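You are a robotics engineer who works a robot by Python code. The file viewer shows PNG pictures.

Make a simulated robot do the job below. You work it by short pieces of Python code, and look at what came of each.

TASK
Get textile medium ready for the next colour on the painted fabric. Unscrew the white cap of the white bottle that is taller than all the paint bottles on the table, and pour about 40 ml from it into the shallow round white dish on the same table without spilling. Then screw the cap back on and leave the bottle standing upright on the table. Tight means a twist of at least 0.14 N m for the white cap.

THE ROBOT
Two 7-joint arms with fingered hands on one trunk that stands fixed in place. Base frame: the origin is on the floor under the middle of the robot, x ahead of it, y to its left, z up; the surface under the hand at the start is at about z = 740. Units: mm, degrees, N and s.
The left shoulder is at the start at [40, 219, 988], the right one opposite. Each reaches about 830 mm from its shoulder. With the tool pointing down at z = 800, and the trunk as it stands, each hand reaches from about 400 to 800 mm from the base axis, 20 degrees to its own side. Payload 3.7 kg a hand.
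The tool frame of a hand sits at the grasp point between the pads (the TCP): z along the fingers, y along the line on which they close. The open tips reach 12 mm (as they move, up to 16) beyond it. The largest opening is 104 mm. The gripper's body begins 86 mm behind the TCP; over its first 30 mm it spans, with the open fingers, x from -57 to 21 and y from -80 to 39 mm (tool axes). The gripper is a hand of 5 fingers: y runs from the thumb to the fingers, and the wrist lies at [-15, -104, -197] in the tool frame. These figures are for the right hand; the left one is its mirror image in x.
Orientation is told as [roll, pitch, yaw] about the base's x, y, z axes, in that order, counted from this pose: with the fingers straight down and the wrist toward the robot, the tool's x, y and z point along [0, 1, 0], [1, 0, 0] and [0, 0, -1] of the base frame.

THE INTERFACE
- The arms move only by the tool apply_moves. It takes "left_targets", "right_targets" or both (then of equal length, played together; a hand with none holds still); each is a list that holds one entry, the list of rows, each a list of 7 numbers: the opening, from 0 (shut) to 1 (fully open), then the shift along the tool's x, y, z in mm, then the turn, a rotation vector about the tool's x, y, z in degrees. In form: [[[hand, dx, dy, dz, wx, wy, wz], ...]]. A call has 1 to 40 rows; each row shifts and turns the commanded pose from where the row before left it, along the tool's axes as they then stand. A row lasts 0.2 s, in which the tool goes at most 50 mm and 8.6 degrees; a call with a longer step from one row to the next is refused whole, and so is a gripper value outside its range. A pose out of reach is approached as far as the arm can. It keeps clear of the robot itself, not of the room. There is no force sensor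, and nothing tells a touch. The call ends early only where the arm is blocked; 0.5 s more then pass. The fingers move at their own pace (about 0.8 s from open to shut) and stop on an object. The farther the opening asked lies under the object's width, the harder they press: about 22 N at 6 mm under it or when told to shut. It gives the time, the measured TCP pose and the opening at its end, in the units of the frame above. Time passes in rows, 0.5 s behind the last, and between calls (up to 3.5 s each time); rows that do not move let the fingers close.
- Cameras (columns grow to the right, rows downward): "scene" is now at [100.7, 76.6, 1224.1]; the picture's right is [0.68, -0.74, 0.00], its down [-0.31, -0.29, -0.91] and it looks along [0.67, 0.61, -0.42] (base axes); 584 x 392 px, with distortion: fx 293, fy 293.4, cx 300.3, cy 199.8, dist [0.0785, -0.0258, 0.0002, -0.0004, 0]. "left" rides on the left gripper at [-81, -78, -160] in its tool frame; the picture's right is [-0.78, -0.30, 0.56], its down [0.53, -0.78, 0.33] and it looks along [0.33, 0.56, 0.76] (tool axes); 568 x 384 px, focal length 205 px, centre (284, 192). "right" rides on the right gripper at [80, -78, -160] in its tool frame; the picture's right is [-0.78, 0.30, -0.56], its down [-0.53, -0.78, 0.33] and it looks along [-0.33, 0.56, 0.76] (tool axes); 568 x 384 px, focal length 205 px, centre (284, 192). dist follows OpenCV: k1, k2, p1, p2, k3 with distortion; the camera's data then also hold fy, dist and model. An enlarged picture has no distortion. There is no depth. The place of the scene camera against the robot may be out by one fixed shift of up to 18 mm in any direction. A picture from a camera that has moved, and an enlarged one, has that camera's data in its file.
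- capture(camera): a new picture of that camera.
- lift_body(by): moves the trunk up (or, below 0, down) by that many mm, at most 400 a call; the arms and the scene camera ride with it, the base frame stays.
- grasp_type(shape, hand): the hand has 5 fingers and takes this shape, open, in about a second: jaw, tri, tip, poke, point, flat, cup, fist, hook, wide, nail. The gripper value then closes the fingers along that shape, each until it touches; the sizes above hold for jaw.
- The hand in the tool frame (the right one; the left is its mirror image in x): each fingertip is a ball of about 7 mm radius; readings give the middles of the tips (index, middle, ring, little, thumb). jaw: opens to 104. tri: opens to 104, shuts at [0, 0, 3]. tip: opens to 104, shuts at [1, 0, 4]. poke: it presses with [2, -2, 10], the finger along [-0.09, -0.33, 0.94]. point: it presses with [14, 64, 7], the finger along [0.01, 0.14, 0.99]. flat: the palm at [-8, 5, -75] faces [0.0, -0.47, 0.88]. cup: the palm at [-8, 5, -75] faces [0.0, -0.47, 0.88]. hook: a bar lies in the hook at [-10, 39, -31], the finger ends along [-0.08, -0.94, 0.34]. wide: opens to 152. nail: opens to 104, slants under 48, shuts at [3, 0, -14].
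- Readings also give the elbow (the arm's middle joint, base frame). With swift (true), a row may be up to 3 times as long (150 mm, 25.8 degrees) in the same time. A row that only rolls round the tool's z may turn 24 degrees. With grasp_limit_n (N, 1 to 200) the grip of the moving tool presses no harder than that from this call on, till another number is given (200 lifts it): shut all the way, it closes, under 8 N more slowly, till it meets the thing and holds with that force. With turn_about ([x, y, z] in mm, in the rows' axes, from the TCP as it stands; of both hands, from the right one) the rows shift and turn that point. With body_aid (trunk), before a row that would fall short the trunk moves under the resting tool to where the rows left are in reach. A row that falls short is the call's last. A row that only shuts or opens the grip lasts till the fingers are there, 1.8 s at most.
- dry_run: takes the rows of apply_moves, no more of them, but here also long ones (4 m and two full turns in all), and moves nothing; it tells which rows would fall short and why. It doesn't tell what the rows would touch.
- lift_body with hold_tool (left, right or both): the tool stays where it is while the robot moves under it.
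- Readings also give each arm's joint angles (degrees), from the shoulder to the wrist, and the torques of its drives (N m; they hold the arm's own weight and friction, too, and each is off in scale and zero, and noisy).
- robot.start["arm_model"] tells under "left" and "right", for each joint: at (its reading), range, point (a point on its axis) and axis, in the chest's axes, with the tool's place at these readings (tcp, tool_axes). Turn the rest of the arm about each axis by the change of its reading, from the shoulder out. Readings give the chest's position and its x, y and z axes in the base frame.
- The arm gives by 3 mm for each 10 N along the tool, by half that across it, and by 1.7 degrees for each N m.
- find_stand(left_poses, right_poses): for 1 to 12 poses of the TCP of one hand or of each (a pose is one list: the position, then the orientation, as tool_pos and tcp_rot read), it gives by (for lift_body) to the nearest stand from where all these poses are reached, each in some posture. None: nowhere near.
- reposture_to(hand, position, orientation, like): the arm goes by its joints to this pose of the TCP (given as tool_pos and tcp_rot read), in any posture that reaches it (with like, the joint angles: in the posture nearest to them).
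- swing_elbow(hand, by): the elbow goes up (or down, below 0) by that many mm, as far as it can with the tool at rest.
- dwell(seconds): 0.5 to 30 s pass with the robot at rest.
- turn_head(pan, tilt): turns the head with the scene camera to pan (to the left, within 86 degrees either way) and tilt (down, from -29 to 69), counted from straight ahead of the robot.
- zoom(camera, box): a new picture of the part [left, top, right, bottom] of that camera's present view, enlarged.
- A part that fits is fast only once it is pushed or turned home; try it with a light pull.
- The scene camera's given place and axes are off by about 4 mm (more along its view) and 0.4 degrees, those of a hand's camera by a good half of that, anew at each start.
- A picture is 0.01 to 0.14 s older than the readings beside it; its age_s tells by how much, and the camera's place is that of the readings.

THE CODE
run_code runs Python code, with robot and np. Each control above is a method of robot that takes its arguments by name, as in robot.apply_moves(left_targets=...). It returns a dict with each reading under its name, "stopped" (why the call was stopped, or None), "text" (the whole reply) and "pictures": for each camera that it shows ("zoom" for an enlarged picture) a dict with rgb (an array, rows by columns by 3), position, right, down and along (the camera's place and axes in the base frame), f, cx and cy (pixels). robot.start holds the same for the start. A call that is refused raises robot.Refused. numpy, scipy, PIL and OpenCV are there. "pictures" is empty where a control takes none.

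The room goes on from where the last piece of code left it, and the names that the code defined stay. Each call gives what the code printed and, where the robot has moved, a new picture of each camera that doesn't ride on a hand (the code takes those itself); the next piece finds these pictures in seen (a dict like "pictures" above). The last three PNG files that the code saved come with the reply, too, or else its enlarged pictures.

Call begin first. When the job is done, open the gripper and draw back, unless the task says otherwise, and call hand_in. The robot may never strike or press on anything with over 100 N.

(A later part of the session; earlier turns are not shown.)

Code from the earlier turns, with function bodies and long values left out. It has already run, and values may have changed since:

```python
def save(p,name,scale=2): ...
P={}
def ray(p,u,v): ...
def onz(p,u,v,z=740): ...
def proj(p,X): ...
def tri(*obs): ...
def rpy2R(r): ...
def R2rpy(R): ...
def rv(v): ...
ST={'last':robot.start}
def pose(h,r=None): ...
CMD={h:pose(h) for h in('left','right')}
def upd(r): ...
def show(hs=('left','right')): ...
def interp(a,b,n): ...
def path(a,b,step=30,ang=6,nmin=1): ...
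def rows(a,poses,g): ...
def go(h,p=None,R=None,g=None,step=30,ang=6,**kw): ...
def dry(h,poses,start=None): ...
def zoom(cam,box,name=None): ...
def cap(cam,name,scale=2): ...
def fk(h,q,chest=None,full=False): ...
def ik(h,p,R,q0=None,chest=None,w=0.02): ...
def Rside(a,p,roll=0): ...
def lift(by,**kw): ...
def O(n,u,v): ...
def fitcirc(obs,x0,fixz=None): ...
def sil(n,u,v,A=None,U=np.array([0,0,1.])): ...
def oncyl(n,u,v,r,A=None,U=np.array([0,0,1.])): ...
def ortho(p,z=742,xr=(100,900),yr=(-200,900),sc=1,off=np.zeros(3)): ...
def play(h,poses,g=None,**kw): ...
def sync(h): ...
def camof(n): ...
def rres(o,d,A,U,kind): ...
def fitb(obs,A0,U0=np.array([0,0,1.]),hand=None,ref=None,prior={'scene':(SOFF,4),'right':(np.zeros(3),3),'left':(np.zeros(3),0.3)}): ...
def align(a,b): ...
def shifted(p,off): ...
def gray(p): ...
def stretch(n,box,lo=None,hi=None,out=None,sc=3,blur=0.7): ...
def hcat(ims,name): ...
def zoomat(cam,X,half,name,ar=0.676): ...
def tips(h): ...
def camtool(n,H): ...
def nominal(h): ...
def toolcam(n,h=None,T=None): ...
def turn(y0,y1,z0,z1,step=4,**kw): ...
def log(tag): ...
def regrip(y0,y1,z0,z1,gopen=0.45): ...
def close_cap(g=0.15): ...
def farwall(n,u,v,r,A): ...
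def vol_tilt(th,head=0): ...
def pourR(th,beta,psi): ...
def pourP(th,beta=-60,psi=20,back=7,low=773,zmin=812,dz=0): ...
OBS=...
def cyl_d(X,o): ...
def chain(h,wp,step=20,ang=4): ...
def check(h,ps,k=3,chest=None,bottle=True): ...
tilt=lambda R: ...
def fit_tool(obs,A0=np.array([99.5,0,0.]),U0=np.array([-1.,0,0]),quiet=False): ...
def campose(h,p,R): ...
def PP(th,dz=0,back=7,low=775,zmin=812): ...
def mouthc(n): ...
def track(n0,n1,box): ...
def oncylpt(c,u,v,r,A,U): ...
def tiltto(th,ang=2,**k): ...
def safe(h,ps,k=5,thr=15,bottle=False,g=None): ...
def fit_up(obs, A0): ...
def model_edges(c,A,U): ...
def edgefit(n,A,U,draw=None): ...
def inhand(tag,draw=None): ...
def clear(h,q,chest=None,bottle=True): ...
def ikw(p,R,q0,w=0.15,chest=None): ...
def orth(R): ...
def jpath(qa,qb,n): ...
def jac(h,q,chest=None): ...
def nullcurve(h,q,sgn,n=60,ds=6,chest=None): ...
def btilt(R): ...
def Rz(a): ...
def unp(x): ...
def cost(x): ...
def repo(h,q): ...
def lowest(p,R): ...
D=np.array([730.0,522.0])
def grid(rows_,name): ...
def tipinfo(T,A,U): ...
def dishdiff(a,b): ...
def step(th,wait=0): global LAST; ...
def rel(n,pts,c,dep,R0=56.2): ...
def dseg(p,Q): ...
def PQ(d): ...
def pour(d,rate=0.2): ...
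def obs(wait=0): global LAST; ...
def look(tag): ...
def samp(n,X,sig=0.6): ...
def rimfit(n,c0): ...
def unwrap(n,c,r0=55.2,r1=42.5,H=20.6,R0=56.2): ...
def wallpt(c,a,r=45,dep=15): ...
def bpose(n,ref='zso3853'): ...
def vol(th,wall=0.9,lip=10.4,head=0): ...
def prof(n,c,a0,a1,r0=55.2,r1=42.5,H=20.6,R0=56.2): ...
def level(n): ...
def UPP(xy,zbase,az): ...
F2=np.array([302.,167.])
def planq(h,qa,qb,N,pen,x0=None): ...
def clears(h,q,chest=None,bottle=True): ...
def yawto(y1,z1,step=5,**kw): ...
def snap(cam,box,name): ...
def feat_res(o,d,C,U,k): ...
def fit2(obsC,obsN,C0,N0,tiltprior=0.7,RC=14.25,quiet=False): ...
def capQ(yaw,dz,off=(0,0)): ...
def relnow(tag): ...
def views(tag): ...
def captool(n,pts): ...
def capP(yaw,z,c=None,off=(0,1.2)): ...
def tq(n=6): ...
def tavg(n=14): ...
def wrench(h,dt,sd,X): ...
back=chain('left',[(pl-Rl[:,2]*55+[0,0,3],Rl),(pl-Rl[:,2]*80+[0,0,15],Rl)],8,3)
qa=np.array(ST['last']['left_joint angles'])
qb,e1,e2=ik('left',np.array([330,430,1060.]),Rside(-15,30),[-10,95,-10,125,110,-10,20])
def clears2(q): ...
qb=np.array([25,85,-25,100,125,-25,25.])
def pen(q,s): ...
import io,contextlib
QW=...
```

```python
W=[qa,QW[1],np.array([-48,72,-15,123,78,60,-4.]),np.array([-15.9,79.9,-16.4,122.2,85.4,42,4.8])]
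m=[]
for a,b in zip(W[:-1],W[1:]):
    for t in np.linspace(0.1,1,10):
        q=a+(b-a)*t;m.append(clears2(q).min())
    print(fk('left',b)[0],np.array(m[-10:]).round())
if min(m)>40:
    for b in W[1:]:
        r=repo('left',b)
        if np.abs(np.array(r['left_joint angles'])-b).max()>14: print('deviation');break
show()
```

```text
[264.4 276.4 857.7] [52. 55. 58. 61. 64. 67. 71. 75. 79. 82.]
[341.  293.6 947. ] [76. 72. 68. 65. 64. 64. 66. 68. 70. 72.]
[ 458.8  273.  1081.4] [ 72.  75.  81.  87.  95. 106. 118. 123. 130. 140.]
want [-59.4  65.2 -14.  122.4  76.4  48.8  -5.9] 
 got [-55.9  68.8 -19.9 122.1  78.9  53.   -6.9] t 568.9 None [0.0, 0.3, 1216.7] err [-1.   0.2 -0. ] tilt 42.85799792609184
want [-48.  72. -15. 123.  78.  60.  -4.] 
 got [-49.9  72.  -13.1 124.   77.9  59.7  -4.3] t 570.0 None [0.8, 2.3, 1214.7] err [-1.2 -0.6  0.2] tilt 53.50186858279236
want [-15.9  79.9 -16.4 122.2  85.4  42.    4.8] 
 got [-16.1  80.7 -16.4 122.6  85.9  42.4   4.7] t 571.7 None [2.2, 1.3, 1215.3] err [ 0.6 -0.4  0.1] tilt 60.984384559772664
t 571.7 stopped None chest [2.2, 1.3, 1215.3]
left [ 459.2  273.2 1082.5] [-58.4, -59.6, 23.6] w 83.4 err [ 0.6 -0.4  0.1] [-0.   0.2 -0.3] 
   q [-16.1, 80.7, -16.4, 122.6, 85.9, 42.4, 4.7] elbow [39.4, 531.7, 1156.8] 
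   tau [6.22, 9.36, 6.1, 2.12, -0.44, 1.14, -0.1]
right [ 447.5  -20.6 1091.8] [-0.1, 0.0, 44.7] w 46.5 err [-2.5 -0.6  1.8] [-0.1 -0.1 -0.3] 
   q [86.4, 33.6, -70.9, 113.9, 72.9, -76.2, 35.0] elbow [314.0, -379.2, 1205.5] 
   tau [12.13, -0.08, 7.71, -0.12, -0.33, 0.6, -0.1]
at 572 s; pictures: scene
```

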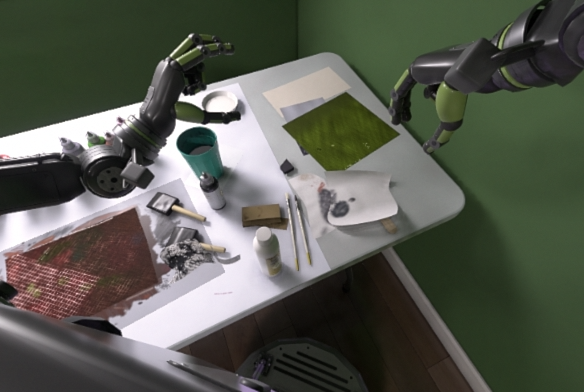

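```python
r=repo('left',np.array([5,90,-17,118,89,30,9.]))
play('right',[CMD['right']]*2,g=[0.7,0.9]);play('left',[CMD['left']]*2,g=[0.9,0.9])
upd(robot.turn_head(pan=42,tilt=48));upd(robot.dwell(seconds=2))
cap('scene','s_end')
a=zoomat('scene',np.r_[D-[11,-3.5],745],40,'zs_end_d');b=zoomat('scene',np.r_[F2-[11,-3.5],820],60,'zs_end_b')
```

```text
want [  5.  90. -17. 118.  89.  30.   9.] 
 got [  2.2  89.  -14.  118.1  88.6  29.2   8.7] t 573.0 None [2.5, 1.6, 1219.5] err [-0.  -0.1  0.5] tilt 71.75459513977997
at 579 s; pictures: scene, s_end.png, zs_end_d.png, zs_end_b.png
```

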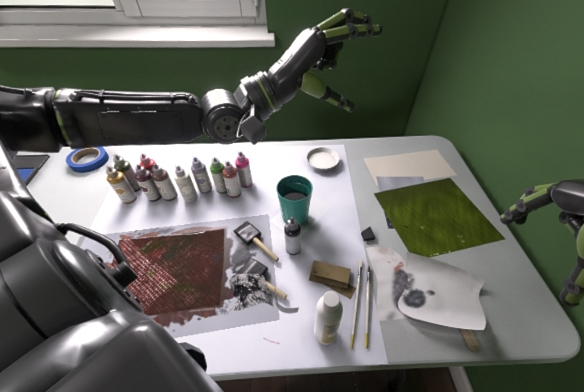

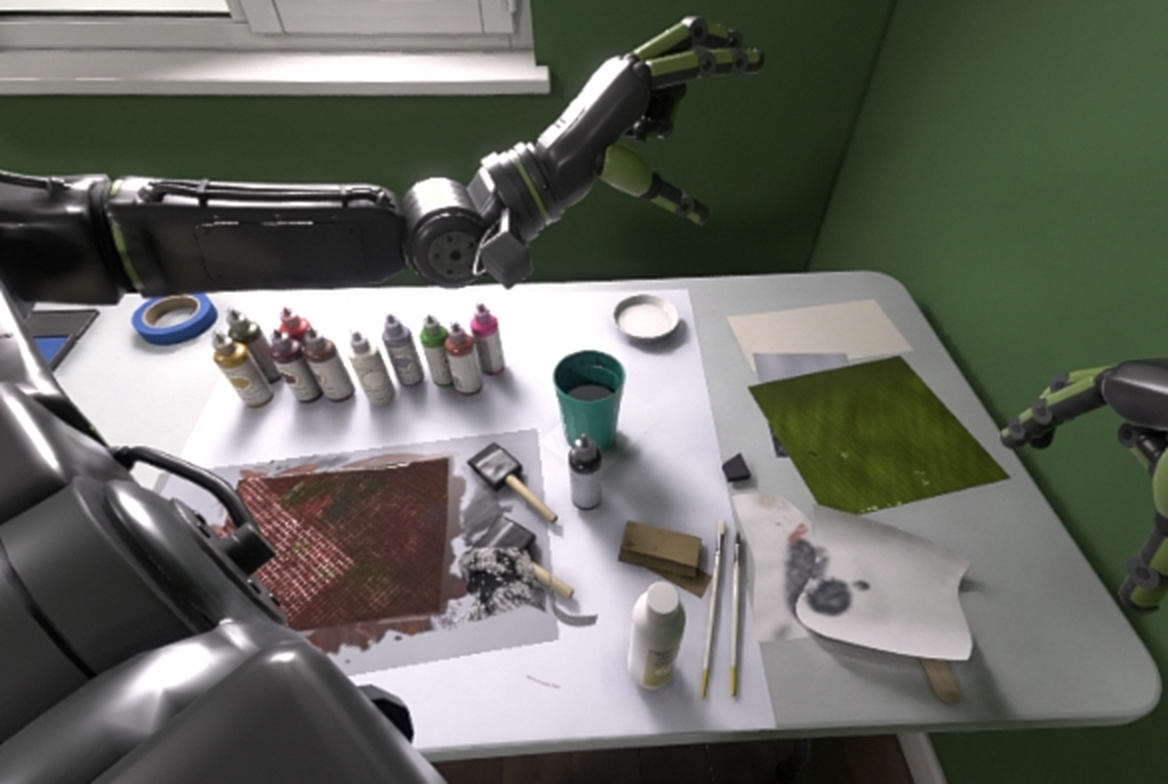

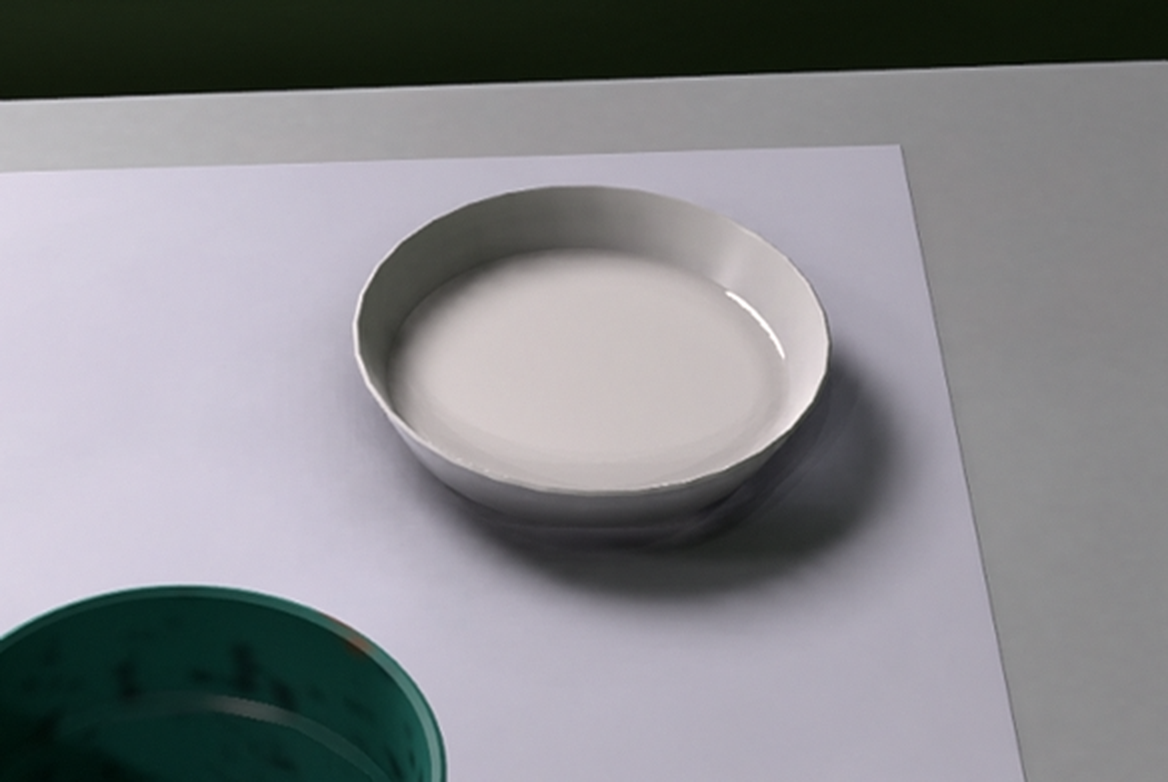

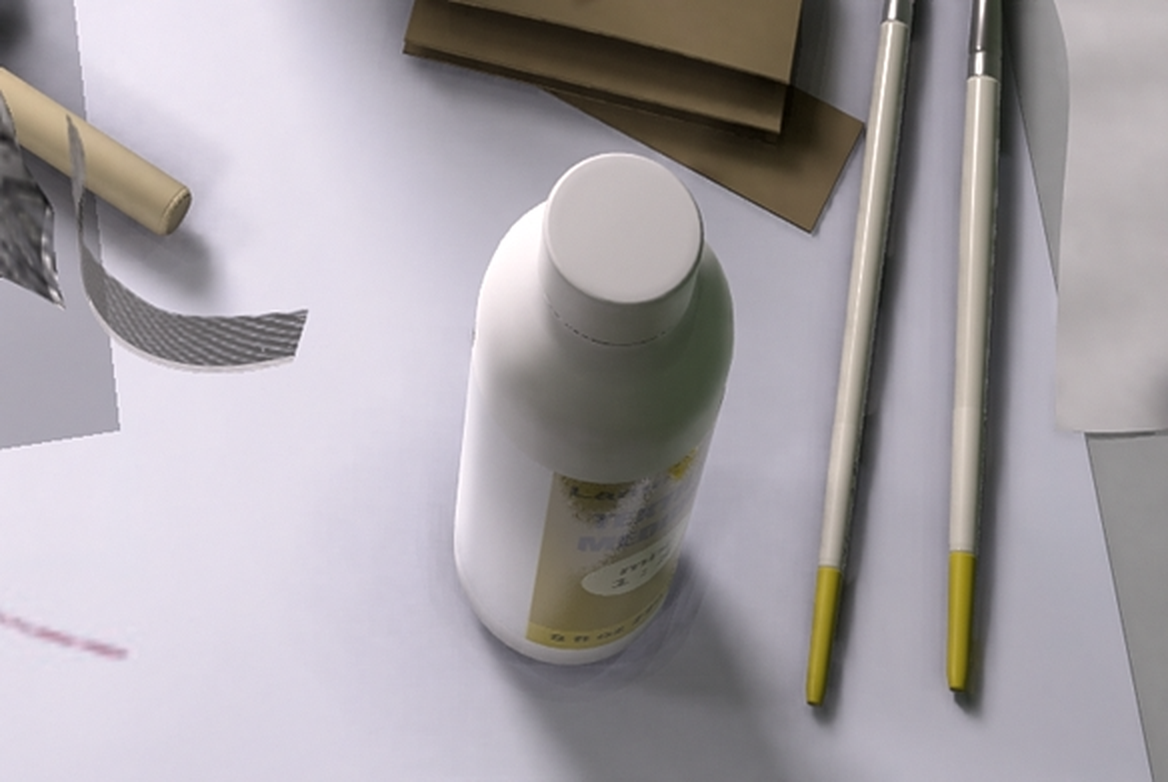

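```python
ims=[ortho(P[n],xr=(100,900),yr=(-100,900),sc=0.7,off=np.array([11,-3.5,0])) for n in('s0','s2','s3','s_end')]
grid([ims[:2],ims[2:]],'g.png')
```

```text
at 579 s; pictures: g.png
```

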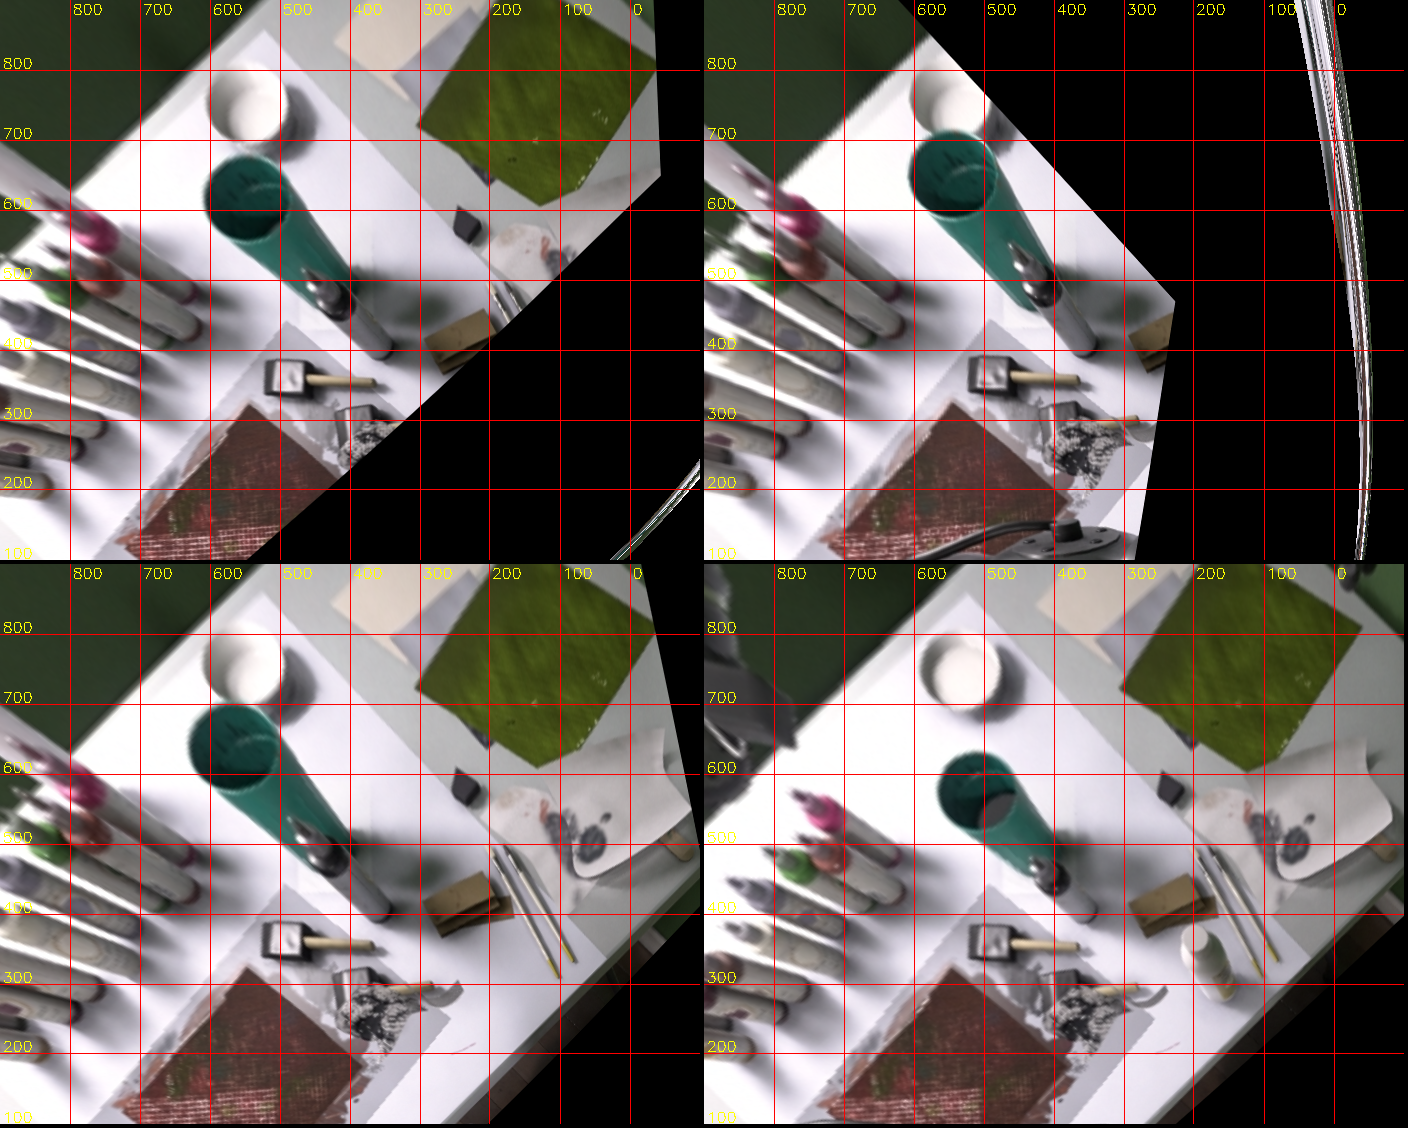

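Request:
hand_in()

```text
Handed in.
```

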